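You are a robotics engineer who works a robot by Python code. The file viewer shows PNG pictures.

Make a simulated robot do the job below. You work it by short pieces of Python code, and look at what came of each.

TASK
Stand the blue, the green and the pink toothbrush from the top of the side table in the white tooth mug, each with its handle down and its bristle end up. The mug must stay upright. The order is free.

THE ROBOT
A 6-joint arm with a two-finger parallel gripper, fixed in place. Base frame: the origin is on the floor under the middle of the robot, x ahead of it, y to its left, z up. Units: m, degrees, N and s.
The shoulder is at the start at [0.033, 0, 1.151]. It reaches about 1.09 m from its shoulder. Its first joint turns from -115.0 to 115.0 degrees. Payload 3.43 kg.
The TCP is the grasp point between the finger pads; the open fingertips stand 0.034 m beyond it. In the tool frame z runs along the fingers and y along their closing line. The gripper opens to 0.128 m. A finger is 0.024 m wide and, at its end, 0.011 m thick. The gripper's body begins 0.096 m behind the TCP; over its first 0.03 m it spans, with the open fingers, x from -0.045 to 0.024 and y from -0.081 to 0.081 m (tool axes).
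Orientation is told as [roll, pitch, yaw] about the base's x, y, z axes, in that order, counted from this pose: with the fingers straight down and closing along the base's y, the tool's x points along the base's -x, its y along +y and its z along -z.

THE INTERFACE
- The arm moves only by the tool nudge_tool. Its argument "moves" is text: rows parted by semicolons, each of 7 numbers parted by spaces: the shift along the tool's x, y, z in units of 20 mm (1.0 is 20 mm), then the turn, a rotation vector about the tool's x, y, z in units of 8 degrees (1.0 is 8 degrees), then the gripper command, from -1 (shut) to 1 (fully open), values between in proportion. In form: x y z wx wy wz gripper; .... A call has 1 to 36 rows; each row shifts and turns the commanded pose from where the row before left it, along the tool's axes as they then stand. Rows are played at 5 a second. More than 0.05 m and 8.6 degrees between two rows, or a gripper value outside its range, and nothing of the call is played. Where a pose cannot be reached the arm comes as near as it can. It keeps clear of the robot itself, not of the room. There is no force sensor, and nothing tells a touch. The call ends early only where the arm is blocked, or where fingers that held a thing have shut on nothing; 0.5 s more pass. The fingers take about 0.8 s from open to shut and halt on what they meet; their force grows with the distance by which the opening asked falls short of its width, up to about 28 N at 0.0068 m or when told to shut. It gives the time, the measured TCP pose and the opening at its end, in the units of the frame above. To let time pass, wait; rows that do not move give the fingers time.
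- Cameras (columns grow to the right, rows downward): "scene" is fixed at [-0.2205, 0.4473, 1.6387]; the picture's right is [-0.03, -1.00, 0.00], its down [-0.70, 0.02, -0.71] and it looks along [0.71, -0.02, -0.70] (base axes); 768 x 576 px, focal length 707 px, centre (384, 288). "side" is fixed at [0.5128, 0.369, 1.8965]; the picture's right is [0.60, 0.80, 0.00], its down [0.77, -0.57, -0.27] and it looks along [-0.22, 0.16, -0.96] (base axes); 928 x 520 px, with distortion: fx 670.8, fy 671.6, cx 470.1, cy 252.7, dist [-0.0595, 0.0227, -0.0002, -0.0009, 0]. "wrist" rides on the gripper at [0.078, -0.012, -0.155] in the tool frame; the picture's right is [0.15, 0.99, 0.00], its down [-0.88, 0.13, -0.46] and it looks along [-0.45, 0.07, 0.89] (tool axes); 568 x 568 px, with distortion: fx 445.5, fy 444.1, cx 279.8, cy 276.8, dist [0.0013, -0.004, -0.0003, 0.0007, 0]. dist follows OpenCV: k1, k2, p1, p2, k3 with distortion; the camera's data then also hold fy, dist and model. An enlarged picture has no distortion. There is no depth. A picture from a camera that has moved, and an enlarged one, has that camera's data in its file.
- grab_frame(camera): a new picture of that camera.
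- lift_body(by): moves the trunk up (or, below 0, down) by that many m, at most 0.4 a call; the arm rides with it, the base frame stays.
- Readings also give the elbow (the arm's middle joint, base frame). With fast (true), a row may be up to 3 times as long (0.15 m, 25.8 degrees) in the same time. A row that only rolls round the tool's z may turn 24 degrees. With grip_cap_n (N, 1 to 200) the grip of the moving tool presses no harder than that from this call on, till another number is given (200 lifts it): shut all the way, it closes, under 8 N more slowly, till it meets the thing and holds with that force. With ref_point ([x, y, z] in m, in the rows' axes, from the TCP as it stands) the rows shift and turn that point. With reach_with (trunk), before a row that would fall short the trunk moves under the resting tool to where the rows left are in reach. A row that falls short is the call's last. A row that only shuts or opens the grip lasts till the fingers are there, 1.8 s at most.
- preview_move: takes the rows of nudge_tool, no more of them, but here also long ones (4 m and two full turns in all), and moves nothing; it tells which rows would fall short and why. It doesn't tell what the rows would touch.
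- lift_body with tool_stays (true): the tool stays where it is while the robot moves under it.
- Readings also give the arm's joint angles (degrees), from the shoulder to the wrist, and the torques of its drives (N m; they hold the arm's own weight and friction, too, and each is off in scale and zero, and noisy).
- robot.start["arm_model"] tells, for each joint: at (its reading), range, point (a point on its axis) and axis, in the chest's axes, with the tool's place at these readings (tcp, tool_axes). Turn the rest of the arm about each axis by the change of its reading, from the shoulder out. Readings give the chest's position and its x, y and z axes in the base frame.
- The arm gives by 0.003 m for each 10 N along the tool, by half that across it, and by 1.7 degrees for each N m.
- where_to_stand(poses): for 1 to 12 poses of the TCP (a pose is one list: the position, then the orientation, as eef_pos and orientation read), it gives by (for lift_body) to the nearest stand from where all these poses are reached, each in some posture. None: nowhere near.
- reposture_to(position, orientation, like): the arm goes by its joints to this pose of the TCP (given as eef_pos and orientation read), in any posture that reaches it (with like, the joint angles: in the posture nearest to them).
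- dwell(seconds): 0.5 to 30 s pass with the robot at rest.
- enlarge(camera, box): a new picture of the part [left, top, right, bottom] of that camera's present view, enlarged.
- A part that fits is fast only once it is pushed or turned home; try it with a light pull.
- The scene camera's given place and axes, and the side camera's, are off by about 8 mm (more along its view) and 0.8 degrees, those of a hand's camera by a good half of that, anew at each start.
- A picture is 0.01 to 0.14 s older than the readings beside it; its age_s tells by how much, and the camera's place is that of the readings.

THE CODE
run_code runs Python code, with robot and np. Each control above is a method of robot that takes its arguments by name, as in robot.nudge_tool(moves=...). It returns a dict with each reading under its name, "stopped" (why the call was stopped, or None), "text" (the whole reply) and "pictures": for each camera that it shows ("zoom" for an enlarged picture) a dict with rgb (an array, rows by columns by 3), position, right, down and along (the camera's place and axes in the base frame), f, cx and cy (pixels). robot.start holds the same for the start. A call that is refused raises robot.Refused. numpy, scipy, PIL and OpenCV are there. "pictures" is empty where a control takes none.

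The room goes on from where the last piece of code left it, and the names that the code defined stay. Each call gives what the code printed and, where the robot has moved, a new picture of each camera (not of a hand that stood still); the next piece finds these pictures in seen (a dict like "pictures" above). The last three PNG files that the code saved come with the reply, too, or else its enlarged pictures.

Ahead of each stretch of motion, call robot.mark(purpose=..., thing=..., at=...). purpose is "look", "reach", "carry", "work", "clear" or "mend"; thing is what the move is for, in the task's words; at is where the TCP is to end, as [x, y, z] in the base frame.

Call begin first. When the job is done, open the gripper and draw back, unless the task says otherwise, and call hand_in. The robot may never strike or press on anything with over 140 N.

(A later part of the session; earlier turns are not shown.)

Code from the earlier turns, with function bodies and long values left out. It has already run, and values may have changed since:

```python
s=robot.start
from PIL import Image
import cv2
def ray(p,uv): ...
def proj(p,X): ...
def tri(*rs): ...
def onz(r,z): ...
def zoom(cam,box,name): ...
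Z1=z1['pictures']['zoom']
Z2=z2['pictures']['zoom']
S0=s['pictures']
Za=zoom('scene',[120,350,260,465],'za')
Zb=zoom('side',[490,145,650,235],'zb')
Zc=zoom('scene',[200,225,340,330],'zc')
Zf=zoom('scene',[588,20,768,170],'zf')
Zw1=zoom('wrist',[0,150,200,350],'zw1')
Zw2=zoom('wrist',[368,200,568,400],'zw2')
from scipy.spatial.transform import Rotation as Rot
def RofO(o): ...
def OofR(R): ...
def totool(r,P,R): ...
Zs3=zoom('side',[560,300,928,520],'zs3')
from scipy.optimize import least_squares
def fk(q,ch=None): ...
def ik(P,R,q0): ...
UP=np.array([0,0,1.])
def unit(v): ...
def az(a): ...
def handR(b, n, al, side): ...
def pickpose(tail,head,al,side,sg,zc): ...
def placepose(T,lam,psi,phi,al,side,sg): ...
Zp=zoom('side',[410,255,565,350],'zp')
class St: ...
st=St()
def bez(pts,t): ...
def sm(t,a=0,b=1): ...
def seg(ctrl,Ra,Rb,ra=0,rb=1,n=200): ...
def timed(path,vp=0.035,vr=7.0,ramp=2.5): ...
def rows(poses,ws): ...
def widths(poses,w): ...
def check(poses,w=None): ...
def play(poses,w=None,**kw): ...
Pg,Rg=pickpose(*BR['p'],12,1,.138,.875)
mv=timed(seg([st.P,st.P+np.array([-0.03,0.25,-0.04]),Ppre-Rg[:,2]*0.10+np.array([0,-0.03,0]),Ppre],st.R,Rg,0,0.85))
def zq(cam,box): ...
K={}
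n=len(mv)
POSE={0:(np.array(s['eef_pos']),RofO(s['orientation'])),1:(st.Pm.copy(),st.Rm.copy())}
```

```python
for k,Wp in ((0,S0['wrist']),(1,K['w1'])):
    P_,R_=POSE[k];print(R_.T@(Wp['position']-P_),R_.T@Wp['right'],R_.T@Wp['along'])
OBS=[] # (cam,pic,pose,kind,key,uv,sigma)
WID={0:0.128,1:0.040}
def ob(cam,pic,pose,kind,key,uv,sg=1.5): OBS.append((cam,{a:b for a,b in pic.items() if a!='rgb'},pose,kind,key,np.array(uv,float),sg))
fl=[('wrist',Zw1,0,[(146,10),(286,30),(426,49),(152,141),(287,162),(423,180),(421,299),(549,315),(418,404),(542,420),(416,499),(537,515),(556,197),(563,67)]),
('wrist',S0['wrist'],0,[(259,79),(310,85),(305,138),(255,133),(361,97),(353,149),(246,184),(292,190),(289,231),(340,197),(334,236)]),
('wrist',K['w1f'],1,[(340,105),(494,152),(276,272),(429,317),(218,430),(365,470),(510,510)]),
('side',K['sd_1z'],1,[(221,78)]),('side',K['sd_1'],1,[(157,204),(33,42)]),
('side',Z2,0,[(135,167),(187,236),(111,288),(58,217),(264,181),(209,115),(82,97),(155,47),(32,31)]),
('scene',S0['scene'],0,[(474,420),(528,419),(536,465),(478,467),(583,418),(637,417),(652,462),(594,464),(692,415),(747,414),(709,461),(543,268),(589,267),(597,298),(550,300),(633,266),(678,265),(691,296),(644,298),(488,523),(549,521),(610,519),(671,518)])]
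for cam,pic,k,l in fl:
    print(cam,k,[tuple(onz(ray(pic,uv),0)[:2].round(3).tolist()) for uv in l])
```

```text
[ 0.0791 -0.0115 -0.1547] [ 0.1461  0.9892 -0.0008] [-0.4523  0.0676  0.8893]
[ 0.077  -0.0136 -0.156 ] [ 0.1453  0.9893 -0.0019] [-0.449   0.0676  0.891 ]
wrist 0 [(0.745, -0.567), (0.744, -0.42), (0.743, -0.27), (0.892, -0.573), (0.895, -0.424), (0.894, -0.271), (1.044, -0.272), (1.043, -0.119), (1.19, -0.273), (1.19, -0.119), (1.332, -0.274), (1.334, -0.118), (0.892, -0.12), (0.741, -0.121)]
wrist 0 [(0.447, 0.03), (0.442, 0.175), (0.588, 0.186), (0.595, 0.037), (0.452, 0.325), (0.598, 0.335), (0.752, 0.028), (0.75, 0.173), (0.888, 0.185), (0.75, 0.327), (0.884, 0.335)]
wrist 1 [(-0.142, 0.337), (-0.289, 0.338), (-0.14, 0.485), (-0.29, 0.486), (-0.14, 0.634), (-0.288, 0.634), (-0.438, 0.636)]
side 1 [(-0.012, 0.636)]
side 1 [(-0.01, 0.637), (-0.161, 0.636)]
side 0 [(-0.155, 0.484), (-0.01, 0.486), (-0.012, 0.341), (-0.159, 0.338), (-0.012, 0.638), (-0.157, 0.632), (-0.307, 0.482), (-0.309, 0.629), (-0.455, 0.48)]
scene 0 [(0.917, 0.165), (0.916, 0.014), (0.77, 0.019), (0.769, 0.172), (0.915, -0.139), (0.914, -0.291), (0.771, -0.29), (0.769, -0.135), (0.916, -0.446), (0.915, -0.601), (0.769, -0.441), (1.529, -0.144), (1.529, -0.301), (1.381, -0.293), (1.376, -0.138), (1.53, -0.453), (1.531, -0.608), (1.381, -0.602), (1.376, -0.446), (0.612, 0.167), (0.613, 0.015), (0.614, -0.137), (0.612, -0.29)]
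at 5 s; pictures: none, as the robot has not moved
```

```python
MNT_P=np.array([0.078,-0.012,-0.155])
M_=np.c_[[0.1457,0.9893,-0.001],[-0.8806,0.1293,-0.4559],[-0.4507,0.0676,0.8901]]
MNT_R=Rot.from_matrix(M_).as_matrix()
def camR(p): return Rot.from_matrix(np.c_[p['right'],p['down'],p['along']]).as_matrix()
def fuse(Pm,Rm,Wp,Pc,Rc):
    Rw=camR(Wp)@MNT_R.T
    Rf=Rot.from_matrix([Rm,Rw,Rc]).mean().as_matrix()
    Pw=Wp['position']-Rf@MNT_P
    return (Pm+Pw+0.5*Pc)/2.5,Rf
POSE[0]=fuse(np.array(s['eef_pos']),RofO(s['orientation']),S0['wrist'],np.array([0.4431,0.0872,1.2189]),RofO([0,0,0]))
POSE[1]=fuse(st.Pm,st.Rm,K['w1'],st.P,st.R)
OBS=[]
for cam,pic,k,l in fl:
    for uv in l:
        X=onz(ray(pic,uv),0);ij=(int(round(X[0]/.15)),int(round((X[1]-.025)/.15)))
        ob(cam,pic,k,'floor',ij,uv,2.0 if pic['f']>1000 else 1.5)
def pt(key,*obs):
    for o in obs: ob(o[0],o[1],o[2],'free',key,o[3],o[4] if len(o)>4 else 2.)
pt('pb',('scene',K['sc_1z'],1,(233.5,377)),('side',Zp,0,(636.5,87)),('wrist',K['w1z'],1,(212.5,313.5)))
pt('gb',('scene',Z1,0,(640.5,367),1.2),('side',Zp,0,(90.5,133)),('wrist',K['w1g'],1,(208.5,255),3))
pt('gt',('scene',K['sc_1z'],1,(141,508)),('side',K['sd_1z'],1,(697,154)),('wrist',K['w1z'],1,(336,434),4))
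pt('pt',('scene',K['sc_1'],1,(677,369)),('side',Zp,0,(232,477)))
pt('bt',('scene',Zc,0,(87,228)),('side',Zs3,0,(307,133)))
pt('bb',('scene',Zc,0,(611,308)),('side',Zs3,0,(86,220),1.2))
pt('rim',('scene',Za,0,(248,198)),('side',Zb,0,(415,217)))
for cam,pic,k,key,uv in [('wrist',Zw1,0,(1,-1),(412,109)),('wrist',Zw1,0,(-1,-1),(410,246)),('wrist',Zw2,0,(1,1),(161,83)),('wrist',Zw2,0,(-1,1),(122,207)),
 ('wrist',K['w1z'],1,(1,-1),(143,125)),('wrist',K['w1z'],1,(1,1),(443,170)),('scene',K['sc_1z'],1,(1,-1),(374,139)),('side',K['sd_1z'],1,(1,-1),(664,364)),('side',K['sd_1z'],1,(1,1),(553,241)),
 ('scene',Zf,0,(1,1),(263,528)),('scene',Zf,0,(1,-1),(707,518)),('scene',Zf,0,(-1,-1),(678,473))]:
    ob(cam,pic,k,'fing',key,uv,2.)
for cam,pic,k,key,uv,sg in [('wrist',K['w1'],1,(0,-1),(142,385),1.5),('wrist',K['w1s'],1,(0,1),(298,487),4),
 ('side',K['sd_1'],1,(1,1),(365,99),1.5),('side',K['sd_1'],1,(0,1),(419,153),1.5),('side',K['sd_1z'],1,(0,-1),(785,193),2),('side',K['sd_1z'],1,(1,-1),(865,271),2),
 ('scene',Zf,0,(1,1),(457,88),2),('scene',Zf,0,(0,1),(552,86),2),('scene',K['sc_1'],1,(1,1),(196,143),2.5),('scene',K['sc_1'],1,(0,1),(192,79),2.5)]:
    ob(cam,pic,k,'screw',key,uv,sg)
CAL={}
def campose(c,cam,k):
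    if cam=='wrist':
        P_,R_=c['pose'][k] if not isinstance(k,tuple) else k
        return P_+R_@(MNT_P+c['wrist'][:3]),R_@Rot.from_rotvec(c['wrist'][3:]).as_matrix()@MNT_R
    return S0[cam]['position']+c[cam][:3],Rot.from_rotvec(c[cam][3:]).as_matrix()@CR[cam]
CR={c:camR(S0[c]) for c in ('scene','side')}
def fix(cam,pic,k=None,c=None):
    p,Rm=campose(c or CAL,cam,k);q=dict(pic);q.update(position=p,right=Rm[:,0],down=Rm[:,1],along=Rm[:,2]);return q
def BA(verbose=True):
    keys=sorted({o[4] for o in OBS if o[3]=='free'});pk=sorted(POSE)
    X0=[tri(*[ray(o[1],o[5]) for o in OBS if o[3]=='free' and o[4]==k])[0] for k in keys]
    ex0=np.array([0,0.035,.15,0, .0115,0.0005,.034, .024,-.103,.028,.066]);exs=np.array([1,1,.01,.02,.001,.001,.0004,.002,1,1,1])
    def unpack(x):
        c={'scene':x[:6],'side':x[6:12],'wrist':x[12:18],'ex':x[18:29],'pose':{}}
        for i,k in enumerate(pk):
            d=x[29+6*i:35+6*i];c['pose'][k]=(POSE[k][0]+d[:3],Rot.from_rotvec(d[3:]).as_matrix()@POSE[k][1])
        c['X']=dict(zip(keys,x[29+6*len(pk):].reshape(-1,3)));return c
    sig=np.r_[[.008]*3,[.012]*3,[.008]*3,[.012]*3,[.005]*3,[.007]*3,exs,np.tile([.0005]*3+[.0012]*3,len(pk))]
    x0=np.r_[np.zeros(18),ex0,np.zeros(6*len(pk)),np.ravel(X0)]
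    def res(x):
        c=unpack(x);e=c['ex'];out=[];cache={}
        for cam,pic,k,kind,key,uv,sg in OBS:
            if kind=='floor':
                a,b=key[0]*e[2],key[1]*e[2];X=np.array([e[0]+a-e[3]*b,e[1]+b+e[3]*a,0])
            elif kind=='free': X=c['X'][key]
            else:
                P_,R_=c['pose'][k]
                t=[key[0]*e[4],key[1]*(WID[k]/2+e[5]),e[6]] if kind=='fing' else [e[7],key[1]*e[9+key[0]],e[8]]
                X=P_+R_@np.array(t)
            if (cam,k) not in cache: cache[cam,k]=campose(c,cam,k)
            p,Rm=cache[cam,k];q=dict(pic);q.update(position=p,right=Rm[:,0],down=Rm[:,1],along=Rm[:,2])
            out.append((proj(q,X)[0]-uv)/sg)
        return np.r_[np.ravel(out),(x-x0)[:len(sig)]/sig]
    o=least_squares(res,x0,x_scale=1e-3,loss='soft_l1',f_scale=1.5)
    c=unpack(o.x);CAL.clear();CAL.update(c)
    sd=np.sqrt(np.diag(np.linalg.inv(o.jac.T@o.jac)))
    rr=o.fun[:2*len(OBS)].reshape(-1,2)
    if verbose:
        print('rms',np.sqrt((rr**2).mean()))
        for ob_,r_ in zip(OBS,rr):
            if np.abs(r_).max()>2: print('  ',ob_[0],ob_[2:6],r_.round(1))
        for cam in('scene','side','wrist'): print(cam,c[cam][:3]*1000,np.degrees(c[cam][3:]))
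        print('ex',c['ex'])
        for i,k in enumerate(pk): print('pose',k,c['pose'][k][0],(o.x[29+6*i:32+6*i]*1000).round(1))
        for k,d in zip(keys,sd[29+6*len(pk):].reshape(-1,3)): print(k,c['X'][k],(d*1000).round(1))
BA()
```

```text
rms 0.7818646288535652
   wrist (0, 'floor', (9, -2), array([416., 499.])) [0.7 2.8]
   wrist (0, 'floor', (9, -1), array([537., 515.])) [-2.2  1.8]
   wrist (0, 'floor', (6, 2), array([334., 236.])) [-2.1  1.7]
   side (1, 'fing', (1, 1), array([553., 241.])) [-3.1  1.7]
scene [ 4.3561 -6.4878 -0.5857] [0.6486 0.4953 0.2908]
side [ 2.4825 -2.9392  0.0093] [-0.0159 -0.1872 -0.2594]
wrist [-2.2978 -2.6492 -6.405 ] [-0.261 -0.013 -0.308]
ex [-0.0004  0.0353  0.1499 -0.0002  0.0116  0.0008  0.034   0.0239 -0.1047
  0.0291  0.0531]
pose 0 [0.4433 0.0875 1.2184] [ 0. -0. -0.]
pose 1 [0.354  0.5634 0.9601] [-0.1  0.1  0. ]
bb [0.5701 0.5435 0.8707] [1.3 0.9 1.7]
bt [0.6155 0.6995 0.8643] [1.8 1.2 2.2]
gb [0.2741 0.4491 0.8709] [0.6 0.6 1.1]
gt [0.328  0.602  0.8639] [0.7 0.7 1.2]
pb [0.3576 0.5834 0.8709] [0.6 0.6 1.2]
pt [0.3775 0.4236 0.8641] [0.8 0.7 1.5]
rim [0.3016 0.7006 0.9579] [0.8 0.8 1.3]
at 5 s; pictures: none, as the robot has not moved
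```

```python
def rect(pic,x0,x1,y0,y1,z,step=0.0004,off=0.5):
    xs=np.arange(x0,x1,step);ys=np.arange(y0,y1,step);X,Y=np.meshgrid(xs,ys)
    uv=proj(pic,np.c_[X.ravel(),Y.ravel(),np.full(X.size,z)])-off
    return cv2.remap(pic['rgb'],uv[:,0].reshape(X.shape).astype('f4'),uv[:,1].reshape(X.shape).astype('f4'),cv2.INTER_LINEAR)
def bp(im):
    g=im.astype('f4').mean(2);return cv2.GaussianBlur(g,(0,0),1.8)-cv2.GaussianBlur(g,(0,0),8)
Wc=fix('wrist',K['w1'],1);Sc=fix('scene',K['sc_gp']);Dc=fix('side',K['sd_tab'])
for box in [(0.385,0.46,0.47,0.53),(0.385,0.46,0.53,0.57),(0.31,0.36,0.445,0.49)]:
  for nm,A,B in (('w-sc',Wc,Sc),('w-sd',Wc,Dc),('sc-sd',Sc,Dc)):
    zs=np.arange(0.850,0.872,0.0005)
    c=[np.corrcoef(bp(rect(A,*box,z)).ravel(),bp(rect(B,*box,z)).ravel())[0,1] for z in zs]
    print(box,nm,zs[np.argmax(c)].round(4),np.max(c).round(2))
def strip(pic,tail,u,L=0.185):
    mid=tail+u*.09;v=unit(np.cross(u,mid-pic['position']))
    a,b=np.meshgrid(np.arange(-.005,L,.0002),np.arange(-.015,.015,.0002))
    uv=proj(pic,tail+np.outer(a.ravel(),u)+np.outer(b.ravel(),v))-.5
    return cv2.remap(pic['rgb'],uv[:,0].reshape(a.shape).astype('f4'),uv[:,1].reshape(a.shape).astype('f4'),cv2.INTER_LINEAR)
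X=CAL['X'];u=X['pb']-X['pt'];u[2]=0;u=unit(u)
ims=[strip(p_,X['pt'],u) for p_ in (Sc,fix('side',Zp),Wc)]
for im in ims:
    f=im.astype(float);m=(f[...,2]>f[...,1]*0.93)&(f[...,0]>f[...,1]*1.2)
    print([(sx,round(m[:,int((sx+5)*5)].sum()*.2,1)) for sx in (3,30,60,75,90,105,115,125,135,142)])
Image.fromarray(np.vstack(ims)).save('a.png')
```

```text
(0.385, 0.46, 0.47, 0.53) w-sc 0.857 0.66
(0.385, 0.46, 0.47, 0.53) w-sd 0.858 0.95
(0.385, 0.46, 0.47, 0.53) sc-sd 0.8565 0.68
(0.385, 0.46, 0.53, 0.57) w-sc 0.859 0.65
(0.385, 0.46, 0.53, 0.57) w-sd 0.8585 0.66
(0.385, 0.46, 0.53, 0.57) sc-sd 0.8585 0.92
(0.31, 0.36, 0.445, 0.49) w-sc 0.859 0.93
(0.31, 0.36, 0.445, 0.49) w-sd 0.858 0.96
(0.31, 0.36, 0.445, 0.49) sc-sd 0.8595 0.95
[(3, np.float64(7.6)), (30, np.float64(8.4)), (60, np.float64(8.8)), (75, np.float64(8.8)), (90, np.float64(8.0)), (105, np.float64(7.2)), (115, np.float64(6.8)), (125, np.float64(6.4)), (135, np.float64(6.2)), (142, np.float64(6.2))]
[(3, np.float64(7.6)), (30, np.float64(8.0)), (60, np.float64(8.4)), (75, np.float64(8.4)), (90, np.float64(7.8)), (105, np.float64(7.0)), (115, np.float64(6.6)), (125, np.float64(6.0)), (135, np.float64(6.0)), (142, np.float64(6.0))]
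[(3, np.float64(0.0)), (30, np.float64(7.6)), (60, np.float64(8.0)), (75, np.float64(7.8)), (90, np.float64(7.2)), (105, np.float64(6.2)), (115, np.float64(6.0)), (125, np.float64(5.4)), (135, np.float64(5.4)), (142, np.float64(5.4))]
at 5 s; pictures: a.png
```

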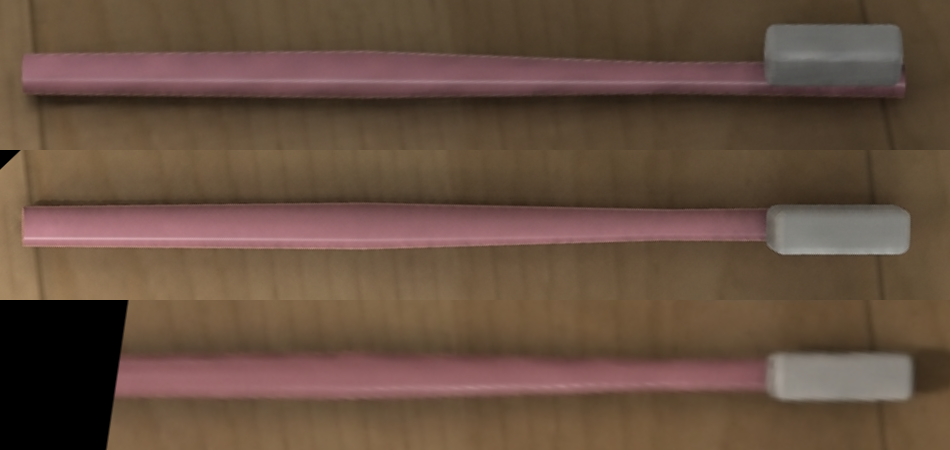

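```python
st.P,st.R=CAL['pose'][1]
Pg,Rg=pickpose(X['pt'],X['pb'],10,1,.140,.8597)
mv=timed(seg([st.P,Pg-Rg[:,2]*0.025,Pg],st.R,Rg,0,0.7),vp=0.014)
robot.mark(purpose='reach',thing='pink toothbrush',at=Pg.tolist())
r=play(mv)
K['w2']=robot.grab_frame(camera='wrist')['pictures']['wrist']
POSE[2]=fuse(st.Pm,st.Rm,K['w2'],st.P,st.R);WID[2]=0.04
K['sc_2z']=zoom('scene',[235,330,363,426],'a')
K['sd_2z']=zoom('side',[400,225,555,312],'b')
K['w2z']=zoom('wrist',[200,165,390,355],'c')
```

```text
time: 6.5
eef_pos: [0.3615, 0.5565, 0.8954]
orientation: [-0.2, 10.0, 96.9]
gripper_width: 0.0402
joint angles: [-61.7, 48.9, 0.0, 83.5, -7.1, 56.0, -30.8]
joint torques: [2.34, -30.11, 0.98, -7.2, -0.18, 0.44, 0.13]
elbow: [0.1948, 0.3034, 1.3952]
joints allow a turn about the tool's z of: [200.0, -140.0]
trunk travel left (down, up): [-0.666, 0.124]
chest position: [0.0323, -0.0003, 1.1507]
chest axes: [[1.0, 0.0, 0.0], [0.0, 1.0, -0.0002], [0.0, 0.0002, 1.0]]
stopped None err mm [ 0.6 -0.2  0.1] deg [ 0.02 -0.2  -0.16]
at 7 s; pictures: scene, wrist, side, a.png, b.png, c.png
```

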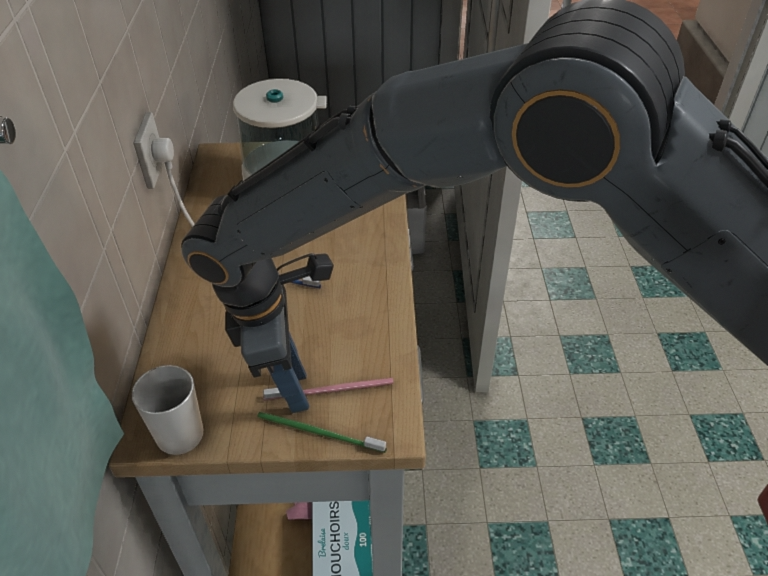

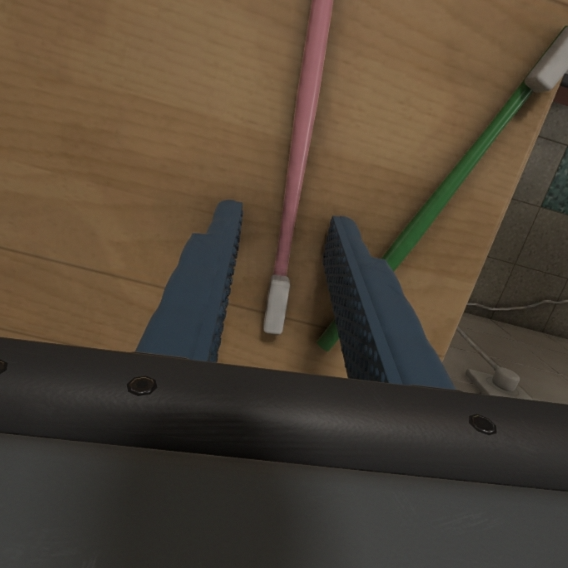

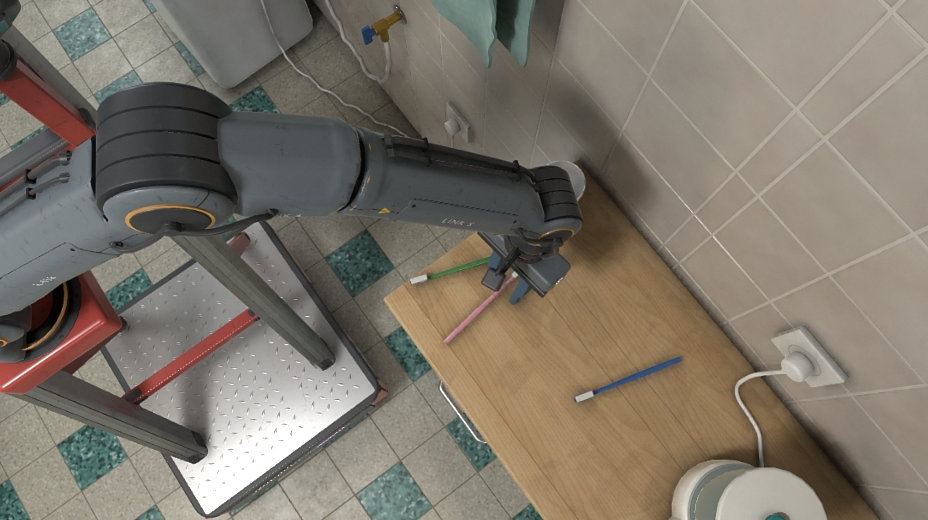

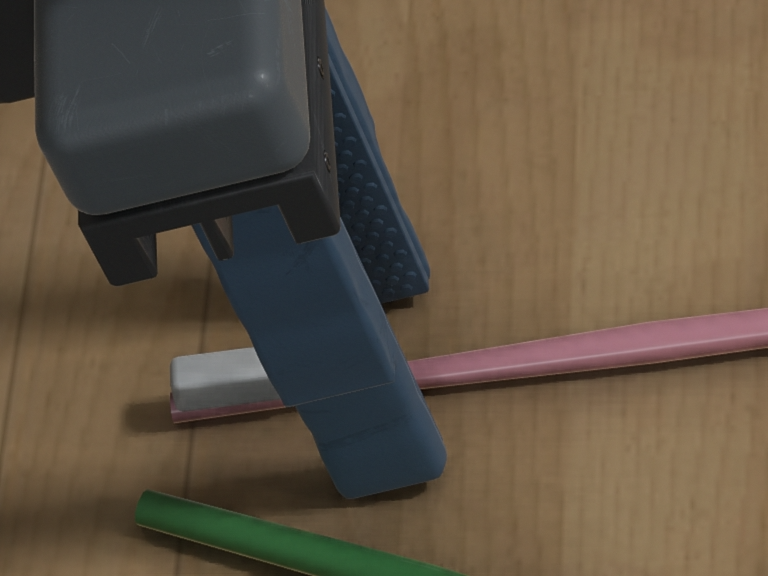

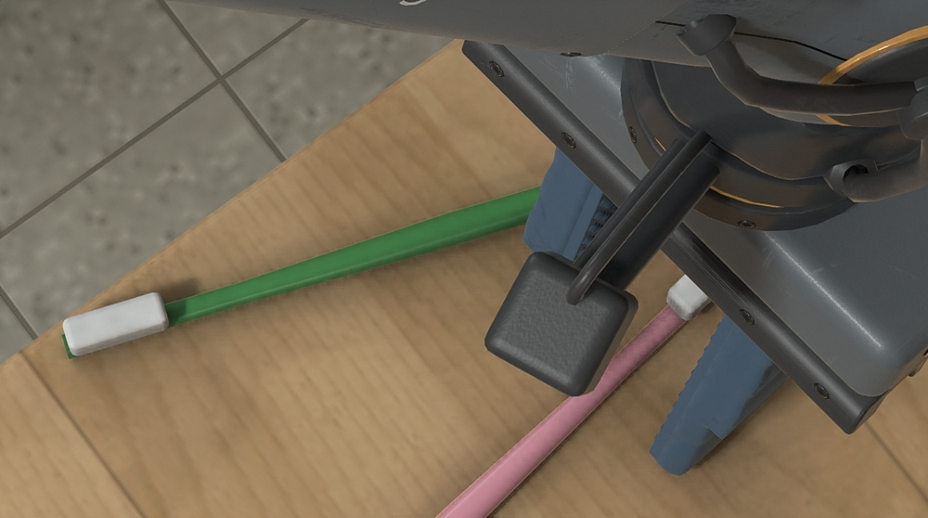

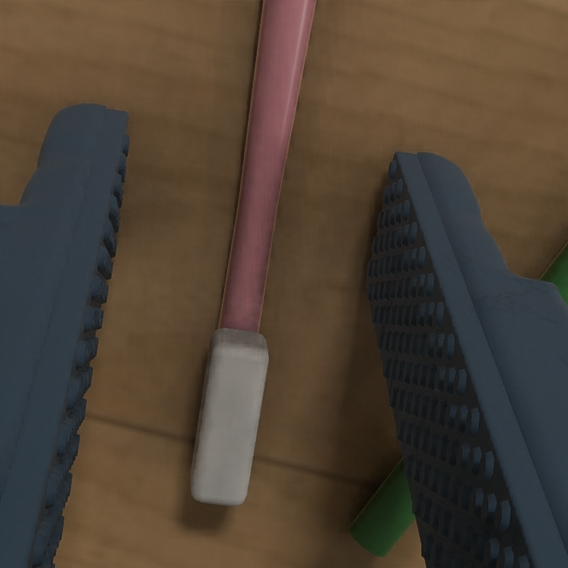

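```python
pt('pb',('wrist',K['w2z'],2,(230,417)))
pt('gt',('wrist',K['w2z'],2,(368,543),4))
ob('scene',K['sc_2z'],2,'fing',(1,-1),(428,291),2);ob('side',K['sd_2z'],2,'fing',(1,-1),(649,452),2)
for key,uv in [((1,1),(497,68)),((0,1),(568,140)),((0,-1),(747,316)),((1,-1),(821,390))]: ob('side',K['sd_2z'],2,'screw',key,uv,2)
for key,uv in [((1,1),(326,161)),((0,1),(320,67))]: ob('scene',K['sc_2z'],2,'screw',key,uv,2.5)
BA()
P_,R_=CAL['pose'][2];print('corners',P_+R_@[-.012,0,.034],P_+R_@[.012,0,.034])
W1=fix('wrist',K['w1'],1);W2=fix('wrist',K['w2'],2);Sc=fix('scene',K['sc_gp']);Dc=fix('side',K['sd_tab'])
for box in [(0.385,0.46,0.47,0.53),(0.315,0.355,0.465,0.50)]:
  for nm,A,B in (('w2-sc',W2,Sc),('w2-sd',W2,Dc),('w1-w2',W1,W2),('sc-sd',Sc,Dc)):
    zs=np.arange(0.853,0.865,0.00025)
    c=[np.corrcoef(bp(rect(A,*box,z)).ravel(),bp(rect(B,*box,z)).ravel())[0,1] for z in zs]
    print(box,nm,zs[np.argmax(c)].round(4),np.max(c).round(2))
def circ(pts):
    pts=np.array(pts)[:,:2];o=least_squares(lambda x:np.linalg.norm(pts-x[:2],axis=1)-x[2],np.r_[pts.mean(0),.03]);return o.x,np.abs(o.fun).max()
zr=CAL['X']['rim'][2]
print(circ([onz(ray(fix('scene',Za),uv),zr) for uv in [(94,225),(280,76),(402,175),(212,320),(150,124),(350,268),(370,104),(125,291)]]))
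print(circ([onz(ray(fix('side',Zb),uv),zr) for uv in [(277,212),(416,89),(553,222),(412,344),(320,122),(515,132),(515,311),(313,302)]]))
print('base',circ([onz(ray(fix('scene',Za),uv),.8595) for uv in [(232,493),(270,517),(320,524),(372,512),(420,476),(446,432)]]),circ([onz(ray(fix('side',Zb),uv),.8595) for uv in [(268,358),(298,410),(345,436),(400,437),(445,414)]]))
```

```text
rms 0.7630095587381223
   wrist (0, 'floor', (9, -2), array([416., 499.])) [0.7 2.9]
   wrist (0, 'floor', (9, -1), array([537., 515.])) [-2.1  1.8]
   wrist (0, 'floor', (6, 2), array([334., 236.])) [-2.1  1.7]
   side (1, 'fing', (1, 1), array([553., 241.])) [-3.3  1.6]
scene [ 4.0917 -6.6309 -0.0319] [0.6397 0.5281 0.3238]
side [ 3.7682 -2.9208  0.0146] [-0.0047 -0.1208 -0.2055]
wrist [-2.3741 -2.727  -6.6322] [-0.2754  0.0269 -0.3153]
ex [-0.0014  0.0352  0.1499  0.0003  0.0117  0.0008  0.034   0.0237 -0.1048
  0.0292  0.0532]
pose 0 [0.4433 0.0874 1.2184] [ 0.  -0.1 -0. ]
pose 1 [0.3539 0.5635 0.9598] [-0.2  0.1 -0.3]
pose 2 [0.3615 0.5569 0.8961] [ 0.1 -0.1  0.3]
bb [0.57   0.5438 0.8701] [1.2 0.8 1.6]
bt [0.6153 0.7    0.8637] [1.8 1.1 2. ]
gb [0.2739 0.4491 0.8706] [0.6 0.5 1.1]
gt [0.3276 0.6022 0.8636] [0.5 0.6 1. ]
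pb [0.3572 0.5836 0.8707] [0.4 0.5 1. ]
pt [0.3774 0.4237 0.8635] [0.7 0.6 1.4]
rim [0.3014 0.7009 0.9574] [0.7 0.7 1.2]
corners [0.3609 0.5628 0.8605] [0.3638 0.5393 0.8647]
(0.385, 0.46, 0.47, 0.53) w2-sc 0.8562 0.13
(0.385, 0.46, 0.47, 0.53) w2-sd 0.8562 0.18
(0.385, 0.46, 0.47, 0.53) w1-w2 0.853 0.21
(0.385, 0.46, 0.47, 0.53) sc-sd 0.856 0.7
(0.315, 0.355, 0.465, 0.5) w2-sc 0.8585 0.84
(0.315, 0.355, 0.465, 0.5) w2-sd 0.857 0.94
(0.315, 0.355, 0.465, 0.5) w1-w2 0.8622 0.94
(0.315, 0.355, 0.465, 0.5) sc-sd 0.8587 0.94
(array([0.3025, 0.7009, 0.036 ]), np.float64(0.00013230223981913064))
(array([0.3012, 0.701 , 0.036 ]), np.float64(0.0005362939636942982))
base (array([0.3021, 0.7015, 0.0296]), np.float64(0.0003576218153019811)) (array([0.3007, 0.702 , 0.0302]), np.float64(3.258879427774433e-05))
at 7 s; pictures: none, as the robot has not moved
```

```python
M=np.array([0.3018,0.7010,0]);ZR=0.9574;ZT=0.8585
for z in (0.860,0.863,0.866,0.870):
    print(z,[np.linalg.norm(onz(ray(fix('side',Zb),uv),z)[:2]-[0.3010,0.7015]).round(4) for uv in [(310,267),(370,247),(430,268),(465,320)]])
st.P,st.R=CAL['pose'][2]
P1=st.P+np.array([-0.0008,0,-0.0012])
robot.mark(purpose='reach',thing='pink toothbrush',at=P1.tolist())
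r=play([(P1,st.R),(P1,st.R),(P1,st.R)],[0.03,0,0],grip_cap_n=15)
K['w3z']=zoom('wrist',[200,165,390,355],'c')
K['sc_3z']=zoom('scene',[225,310,415,452],'a')
tail_t=st.R.T@(CAL['X']['pt']-st.P);print('tail in tool',tail_t)
Pq,Rq=placepose(M+az(70)*.004+UP*(ZR+.02),14.5,70,112,10,1,.140)
mv=timed(seg([st.P,st.P+UP*.12,Pq+np.array([0.03,-0.08,0.02]),Pq+UP*.02,Pq],st.R,Rq,0.08,0.9),vp=0.03,vr=6.5)
check(mv)
print(np.array([p+r_@tail_t for p,r_ in mv]))
```

```text
0.86 [np.float64(0.0281), np.float64(0.0287), np.float64(0.0285), np.float64(0.028)]
0.863 [np.float64(0.0274), np.float64(0.0276), np.float64(0.0273), np.float64(0.0273)]
0.866 [np.float64(0.0267), np.float64(0.0264), np.float64(0.0262), np.float64(0.0266)]
0.87 [np.float64(0.0259), np.float64(0.0248), np.float64(0.0246), np.float64(0.0258)]
time: 8.8
eef_pos: [0.3613, 0.5568, 0.8956]
orientation: [-0.1, 9.8, 97.0]
gripper_width: 0.0102
joint angles: [-61.7, 48.9, 0.0, 83.5, -6.8, 55.9, -31.1]
joint torques: [1.46, -26.95, 0.82, -6.9, 0.12, -0.22, 0.18]
elbow: [0.1948, 0.3034, 1.3952]
joints allow a turn about the tool's z of: [200.0, -140.0]
trunk travel left (down, up): [-0.666, 0.124]
chest position: [0.0321, -0.0005, 1.1507]
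chest axes: [[1.0, 0.0, 0.0001], [0.0, 1.0, 0.0], [-0.0001, 0.0, 1.0]]
stopped None err mm [ 0.6 -0.1  0.7] deg [0.25 0.1  0.03]
tail in tool [ 0.1267 -0.0003  0.0543]
18 rows; q end [ -51.   39.    0.   93.   91.   58. -117.] min [ -62.   31.    0.   82.   -7.   48. -117.] max [-50.  49.   0.  94.  91.  61. -31.] step [1.3 2.8 0.  1.4 9.2 3.2 8.3]
every row is in reach
[[0.3774 0.4238 0.8693]
 [0.3774 0.4247 0.8867]
 [0.3771 0.4286 0.9148]
 [0.3763 0.4366 0.9374]
 [0.3747 0.4493 0.9541]
 [0.3721 0.4656 0.9644]
 [0.3688 0.4826 0.97  ]
 [0.3649 0.5007 0.9732]
 [0.3603 0.5199 0.9752]
 [0.3551 0.5401 0.9765]
 [0.3493 0.5613 0.9776]
 [0.3429 0.5835 0.9789]
 [0.336  0.6065 0.9803]
 [0.3285 0.6304 0.982 ]
 [0.3204 0.6553 0.9839]
 [0.3113 0.6824 0.9853]
 [0.3047 0.7013 0.9819]
 [0.3038 0.7037 0.9769]]
at 9 s; pictures: scene, wrist, side, c.png, a.png
```

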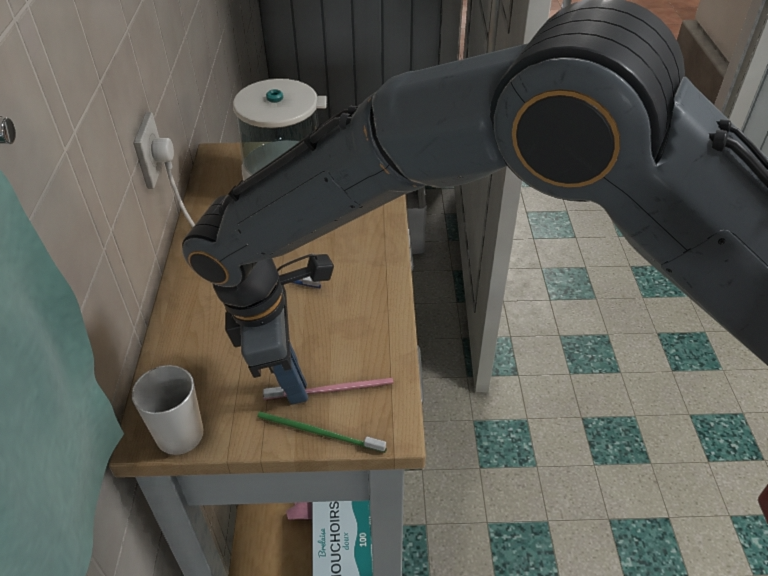

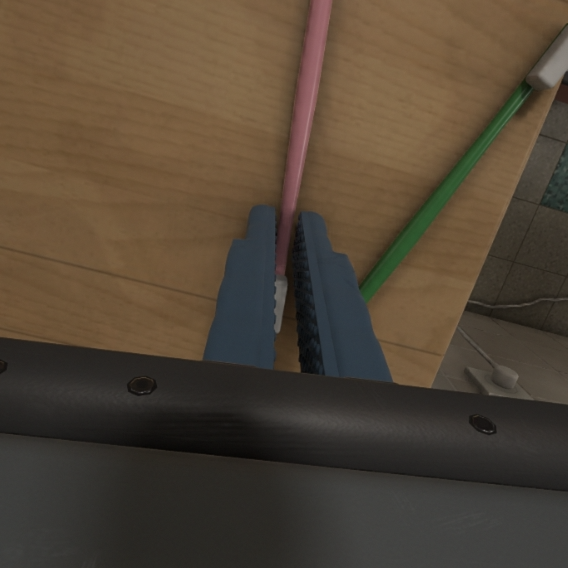

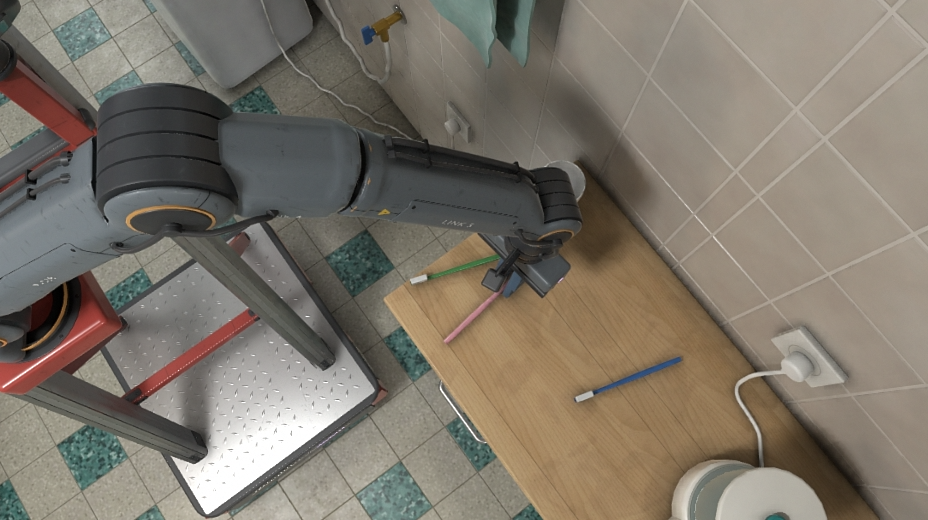

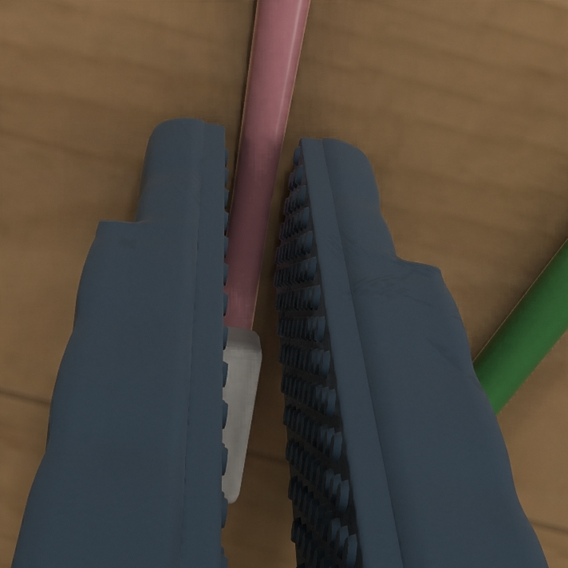

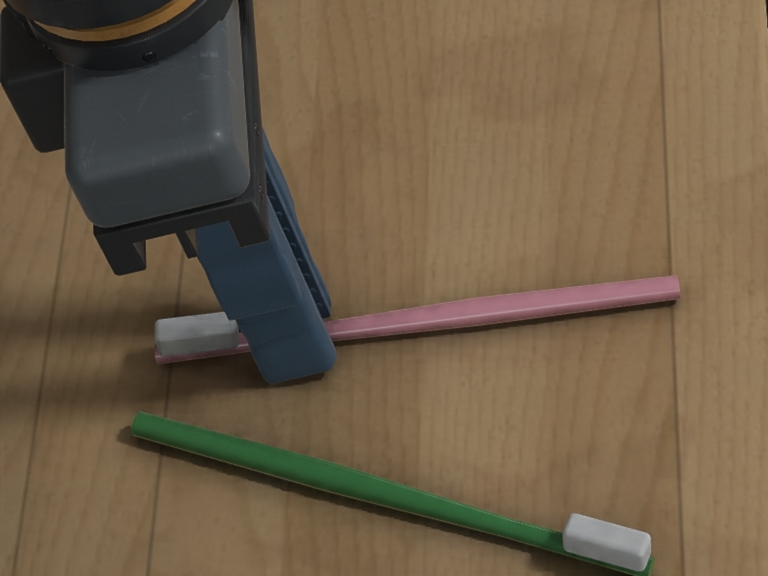

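```python
robot.mark(purpose='carry',thing='pink toothbrush',at=(Pq-UP*0.112).tolist())
r=play(timed(seg([st.P,st.P+UP*.025],st.R,st.R),vp=0.015))
K['w4z']=zoom('wrist',[200,165,390,355],'c')
K['sc_4z']=zoom('scene',[225,310,415,452],'a')
K['sd_4z']=zoom('side',[400,245,590,352],'b')
```

```text
time: 10.1
eef_pos: [0.3613, 0.5566, 0.9173]
orientation: [-0.1, 9.8, 97.0]
gripper_width: 0.0102
joint angles: [-61.7, 46.9, 0.0, 83.6, -6.7, 57.7, -31.3]
joint torques: [1.35, -29.85, 0.93, -8.75, 0.0, 0.4, 0.19]
elbow: [0.1951, 0.2921, 1.4064]
joints allow a turn about the tool's z of: [200.0, -140.0]
trunk travel left (down, up): [-0.666, 0.124]
chest position: [0.0322, -0.0003, 1.1507]
chest axes: [[1.0, 0.0, 0.0], [0.0, 1.0, -0.0002], [0.0, 0.0002, 1.0]]
stopped None err mm [ 0.6 -0.3 -2.6] deg [0.25 0.1  0.03]
at 10 s; pictures: scene, wrist, side, c.png, a.png, b.png
```

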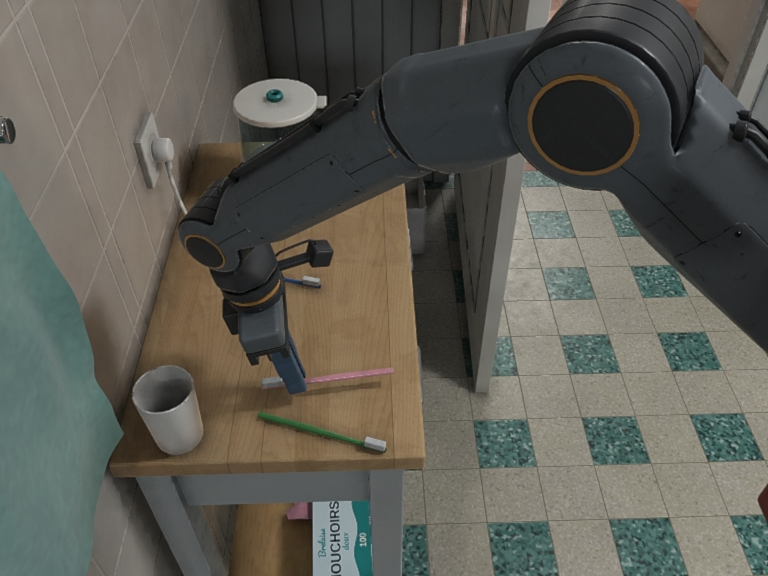

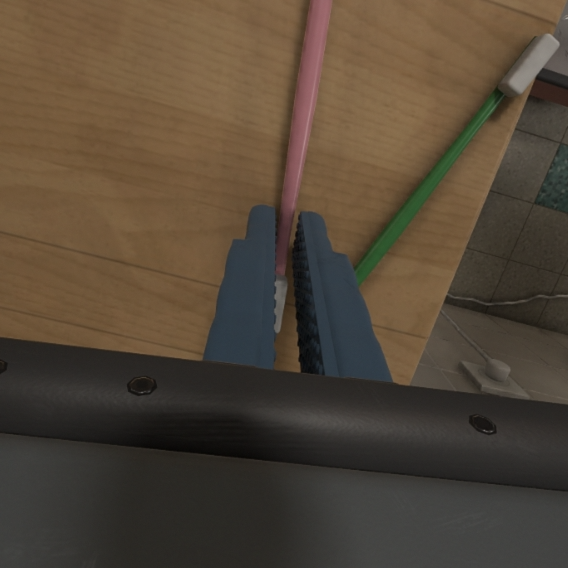

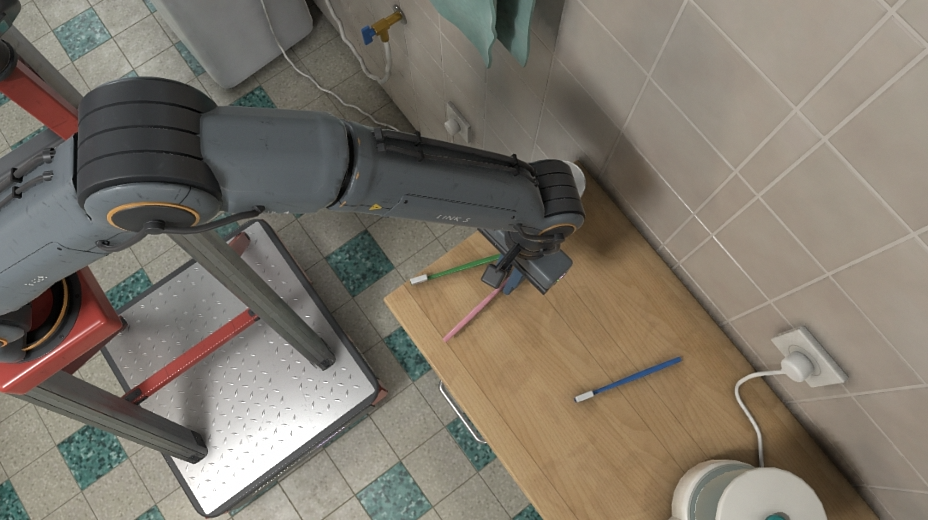

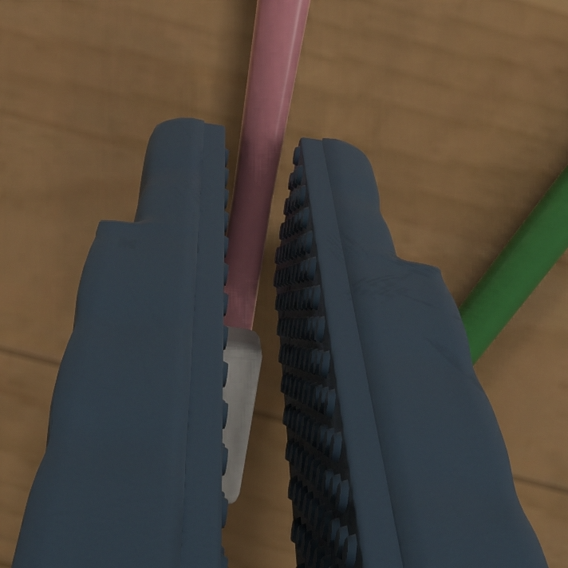

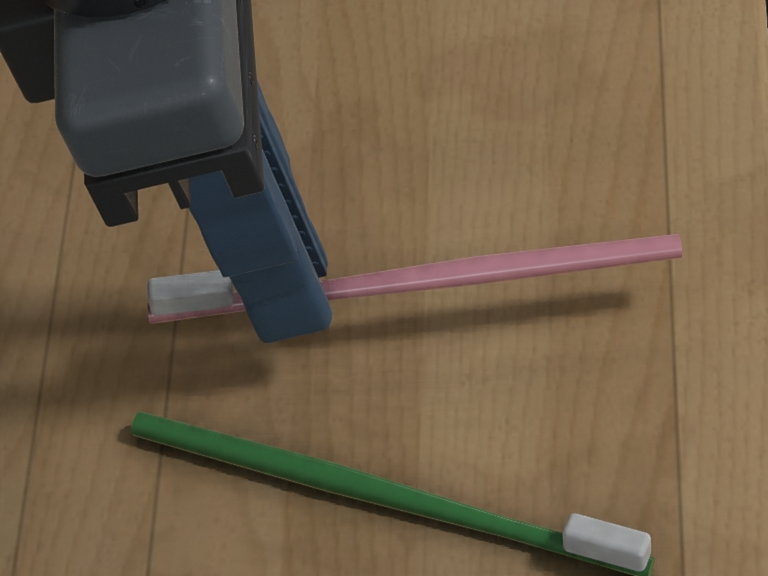

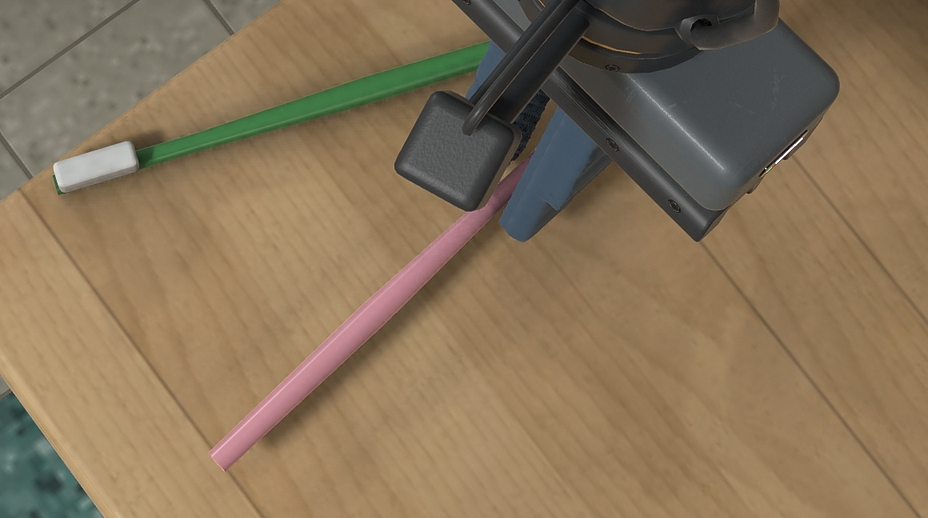

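```python
def sync(k=None):
    Wp=robot.grab_frame(camera='wrist')['pictures']['wrist']
    Rw=camR(Wp)@MNT_R.T;Rf=Rot.from_matrix([st.Rm,Rw]).mean().as_matrix()
    Pf=(st.Pm+Wp['position']-Rf@MNT_P)/2
    print('sync d mm',((Pf-st.P)*1000).round(1));st.P,st.R=Pf,Rf
    return Wp
sync()
tail_t=RofO([-0.1,9.9,97.0]).T@(CAL['X']['pt']-np.array([0.3611,0.5568,0.8958]))
_,Rq=placepose(M,14.5,70,108,10,1,.140)
Pq=M+az(70)*.004+UP*(ZR+.02)-Rq@tail_t
mv=timed(seg([st.P,st.P+UP*.10,Pq+np.array([0.03,-0.08,0.02]),Pq+UP*.02,Pq],st.R,Rq,0.02,0.9),vp=0.03,vr=6.5)
check(mv)
print(np.array([p+r_@tail_t for p,r_ in mv])[::2])
r=play(mv)
K['w5']=sync()
K['sc_5']=zoom('scene',[50,220,330,430],'a')
K['sd_5']=zoom('side',[500,100,730,230],'b')
print(proj(fix('scene',K['sc_5']),st.P+st.R@tail_t),proj(fix('side',K['sd_5']),st.P+st.R@tail_t))
```

```text
sync d mm [-0.3  0.1 -2.1]
17 rows; q end [ -52.   37.    0.   97.   95.   54. -119.] min [ -62.   30.    0.   84.   -7.   45. -119.] max [-51.  47.   0.  98.  95.  59. -31.] step [1.2 3.  0.  1.5 9.7 3.1 8.7]
every row is in reach
[[0.3768 0.4241 0.8908]
 [0.3758 0.4321 0.9288]
 [0.3712 0.4595 0.9556]
 [0.3636 0.4948 0.9663]
 [0.3536 0.5351 0.9719]
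 [0.3415 0.5798 0.9764]
 [0.3274 0.6285 0.9814]
 [0.3105 0.6831 0.9858]
 [0.3032 0.7048 0.9774]]
time: 13.9
eef_pos: [0.3257, 0.708, 1.1129]
orientation: [23.2, -66.7, 86.5]
gripper_width: 0.0102
joint angles: [-52.3, 36.8, 0.0, 96.3, 94.3, 53.3, -118.9]
joint torques: [1.89, -27.94, 1.03, -8.8, 1.01, 1.02, 0.15]
elbow: [0.2069, 0.2236, 1.4612]
joints allow a turn about the tool's z of: [290.0, -50.0]
trunk travel left (down, up): [-0.666, 0.124]
chest position: [0.0323, -0.0003, 1.1507]
chest axes: [[1.0, 0.0, 0.0], [0.0, 1.0, -0.0002], [0.0, 0.0002, 1.0]]
stopped None err mm [ 0.3  1.2 -0.6] deg [-0.18 -0.14  0.02]
sync d mm [ 0.7  1.4 -0.4]
[[289.6109 432.2583]] [[270.725 310.29 ]]
at 14 s; pictures: scene, wrist, side, a.png, b.png
```

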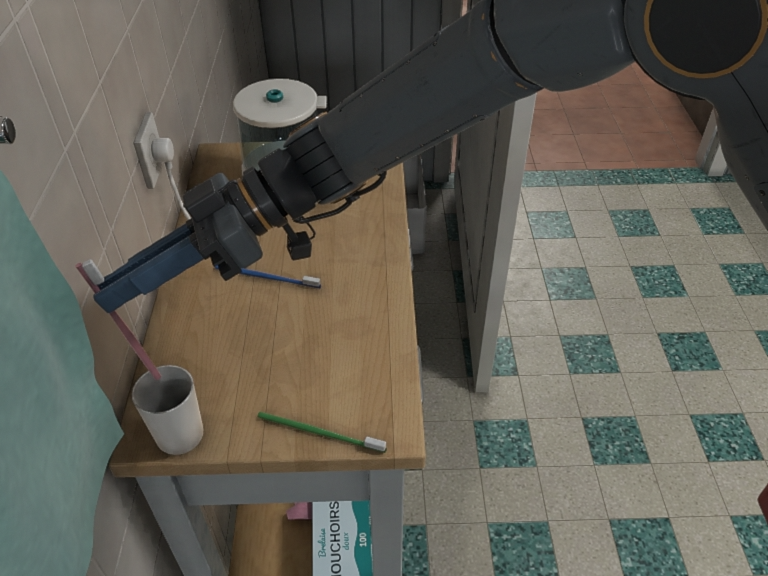

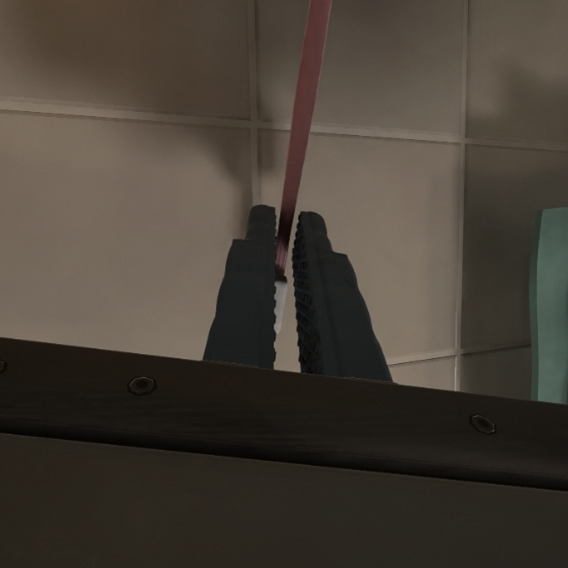

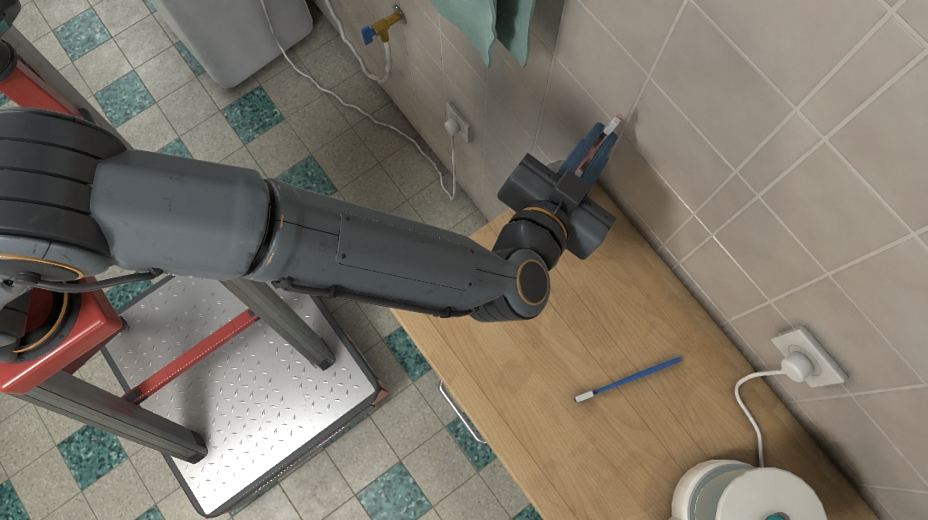

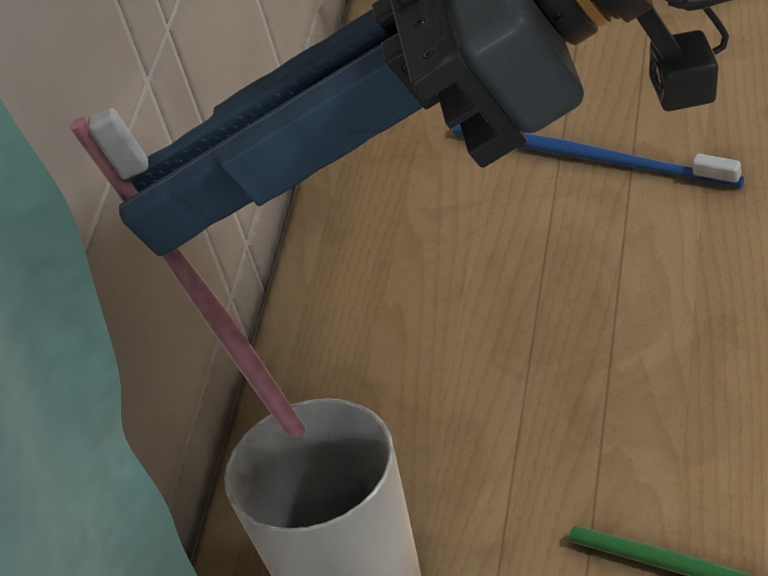

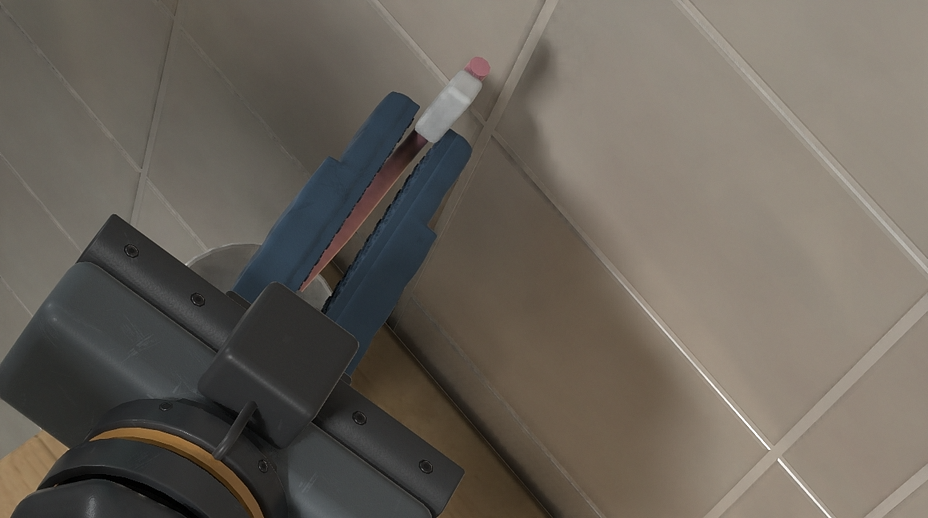

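```python
POSE[5]=(st.P.copy(),st.R.copy());WID[5]=.0102
u_t=-np.array([np.cos(np.radians(10)),0,np.sin(np.radians(10))])
Hm,e=tri(ray(fix('scene',K['sc_5']),(79,124)),ray(fix('side',K['sd_5']),(477,67)))
print('head meas',Hm,e,'pred',st.P+st.R@(tail_t+u_t*.177))
Tp=st.P+st.R@tail_t;o,d=ray(fix('scene',K['sc_5']),(297,431));Tm=o+d*((Tp-o)@d);print('tail',Tp,Tm)
e_=CAL['ex']
print(proj(fix('side',K['sd_5']),[st.P+st.R@np.array([-e_[7],y,e_[8]]) for y in (e_[10],e_[9],-e_[9],-e_[10])]),'seen (131,250) (198,299) (359,418) (426,467)')
print(proj(fix('scene',K['sc_5']),[st.P+st.R@np.array([-e_[7],y,e_[8]]) for y in (e_[10],e_[9])]),'seen (429,54) (420,22)')
```

```text
head meas [0.3187 0.7463 1.1464] [7.767264670444386e-05, 7.767264670455456e-05] pred [0.319  0.7479 1.1481]
tail [0.3043 0.7055 0.9769] [0.3052 0.7026 0.9765]
[[135.0598 248.1601]
 [201.288  296.586 ]
 [362.3354 414.3433]
 [428.6025 462.7976]] seen (131,250) (198,299) (359,418) (426,467)
[[423.1719  55.7476]
 [414.8274  23.4986]] seen (429,54) (420,22)
at 14 s; pictures: none, as the robot has not moved
```

```python
P1=st.P+np.array([-0.001,0,-0.108])
robot.mark(purpose='carry',thing='pink toothbrush',at=P1.tolist())
r=play(timed(seg([st.P,P1],st.R,st.R),vp=0.018,ramp=3))
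K['w6']=sync()
K['sc_6']=zoom('scene',[80,300,300,465],'a')
K['sd_6']=zoom('side',[490,130,690,243],'b')
print(proj(fix('scene',K['sc_6']),st.P+st.R@(tail_t+u_t*.177)),proj(fix('side',K['sd_6']),st.P+st.R@(tail_t+u_t*.177)))
```

```text
time: 16.4
eef_pos: [0.3229, 0.7064, 1.0069]
orientation: [23.3, -66.6, 86.5]
gripper_width: 0.0102
joint angles: [-52.4, 46.6, 0.0, 96.6, 101.7, 54.7, -131.3]
joint torques: [1.32, -28.86, 1.03, -7.87, 0.78, 1.01, 0.14]
elbow: [0.2343, 0.2644, 1.41]
joints allow a turn about the tool's z of: [300.0, -40.0]
trunk travel left (down, up): [-0.666, 0.124]
chest position: [0.0322, -0.0003, 1.1507]
chest axes: [[1.0, 0.0, 0.0], [0.0, 1.0, -0.0001], [0.0, 0.0001, 1.0]]
stopped None err mm [-2.3 -1.7  1.9] deg [-0.01  0.07  0.1 ]
sync d mm [-1.9 -1.5  1.2]
[[ 96.3551 121.6666]] [[516.198  92.357]]
at 16 s; pictures: scene, wrist, side, a.png, b.png
```

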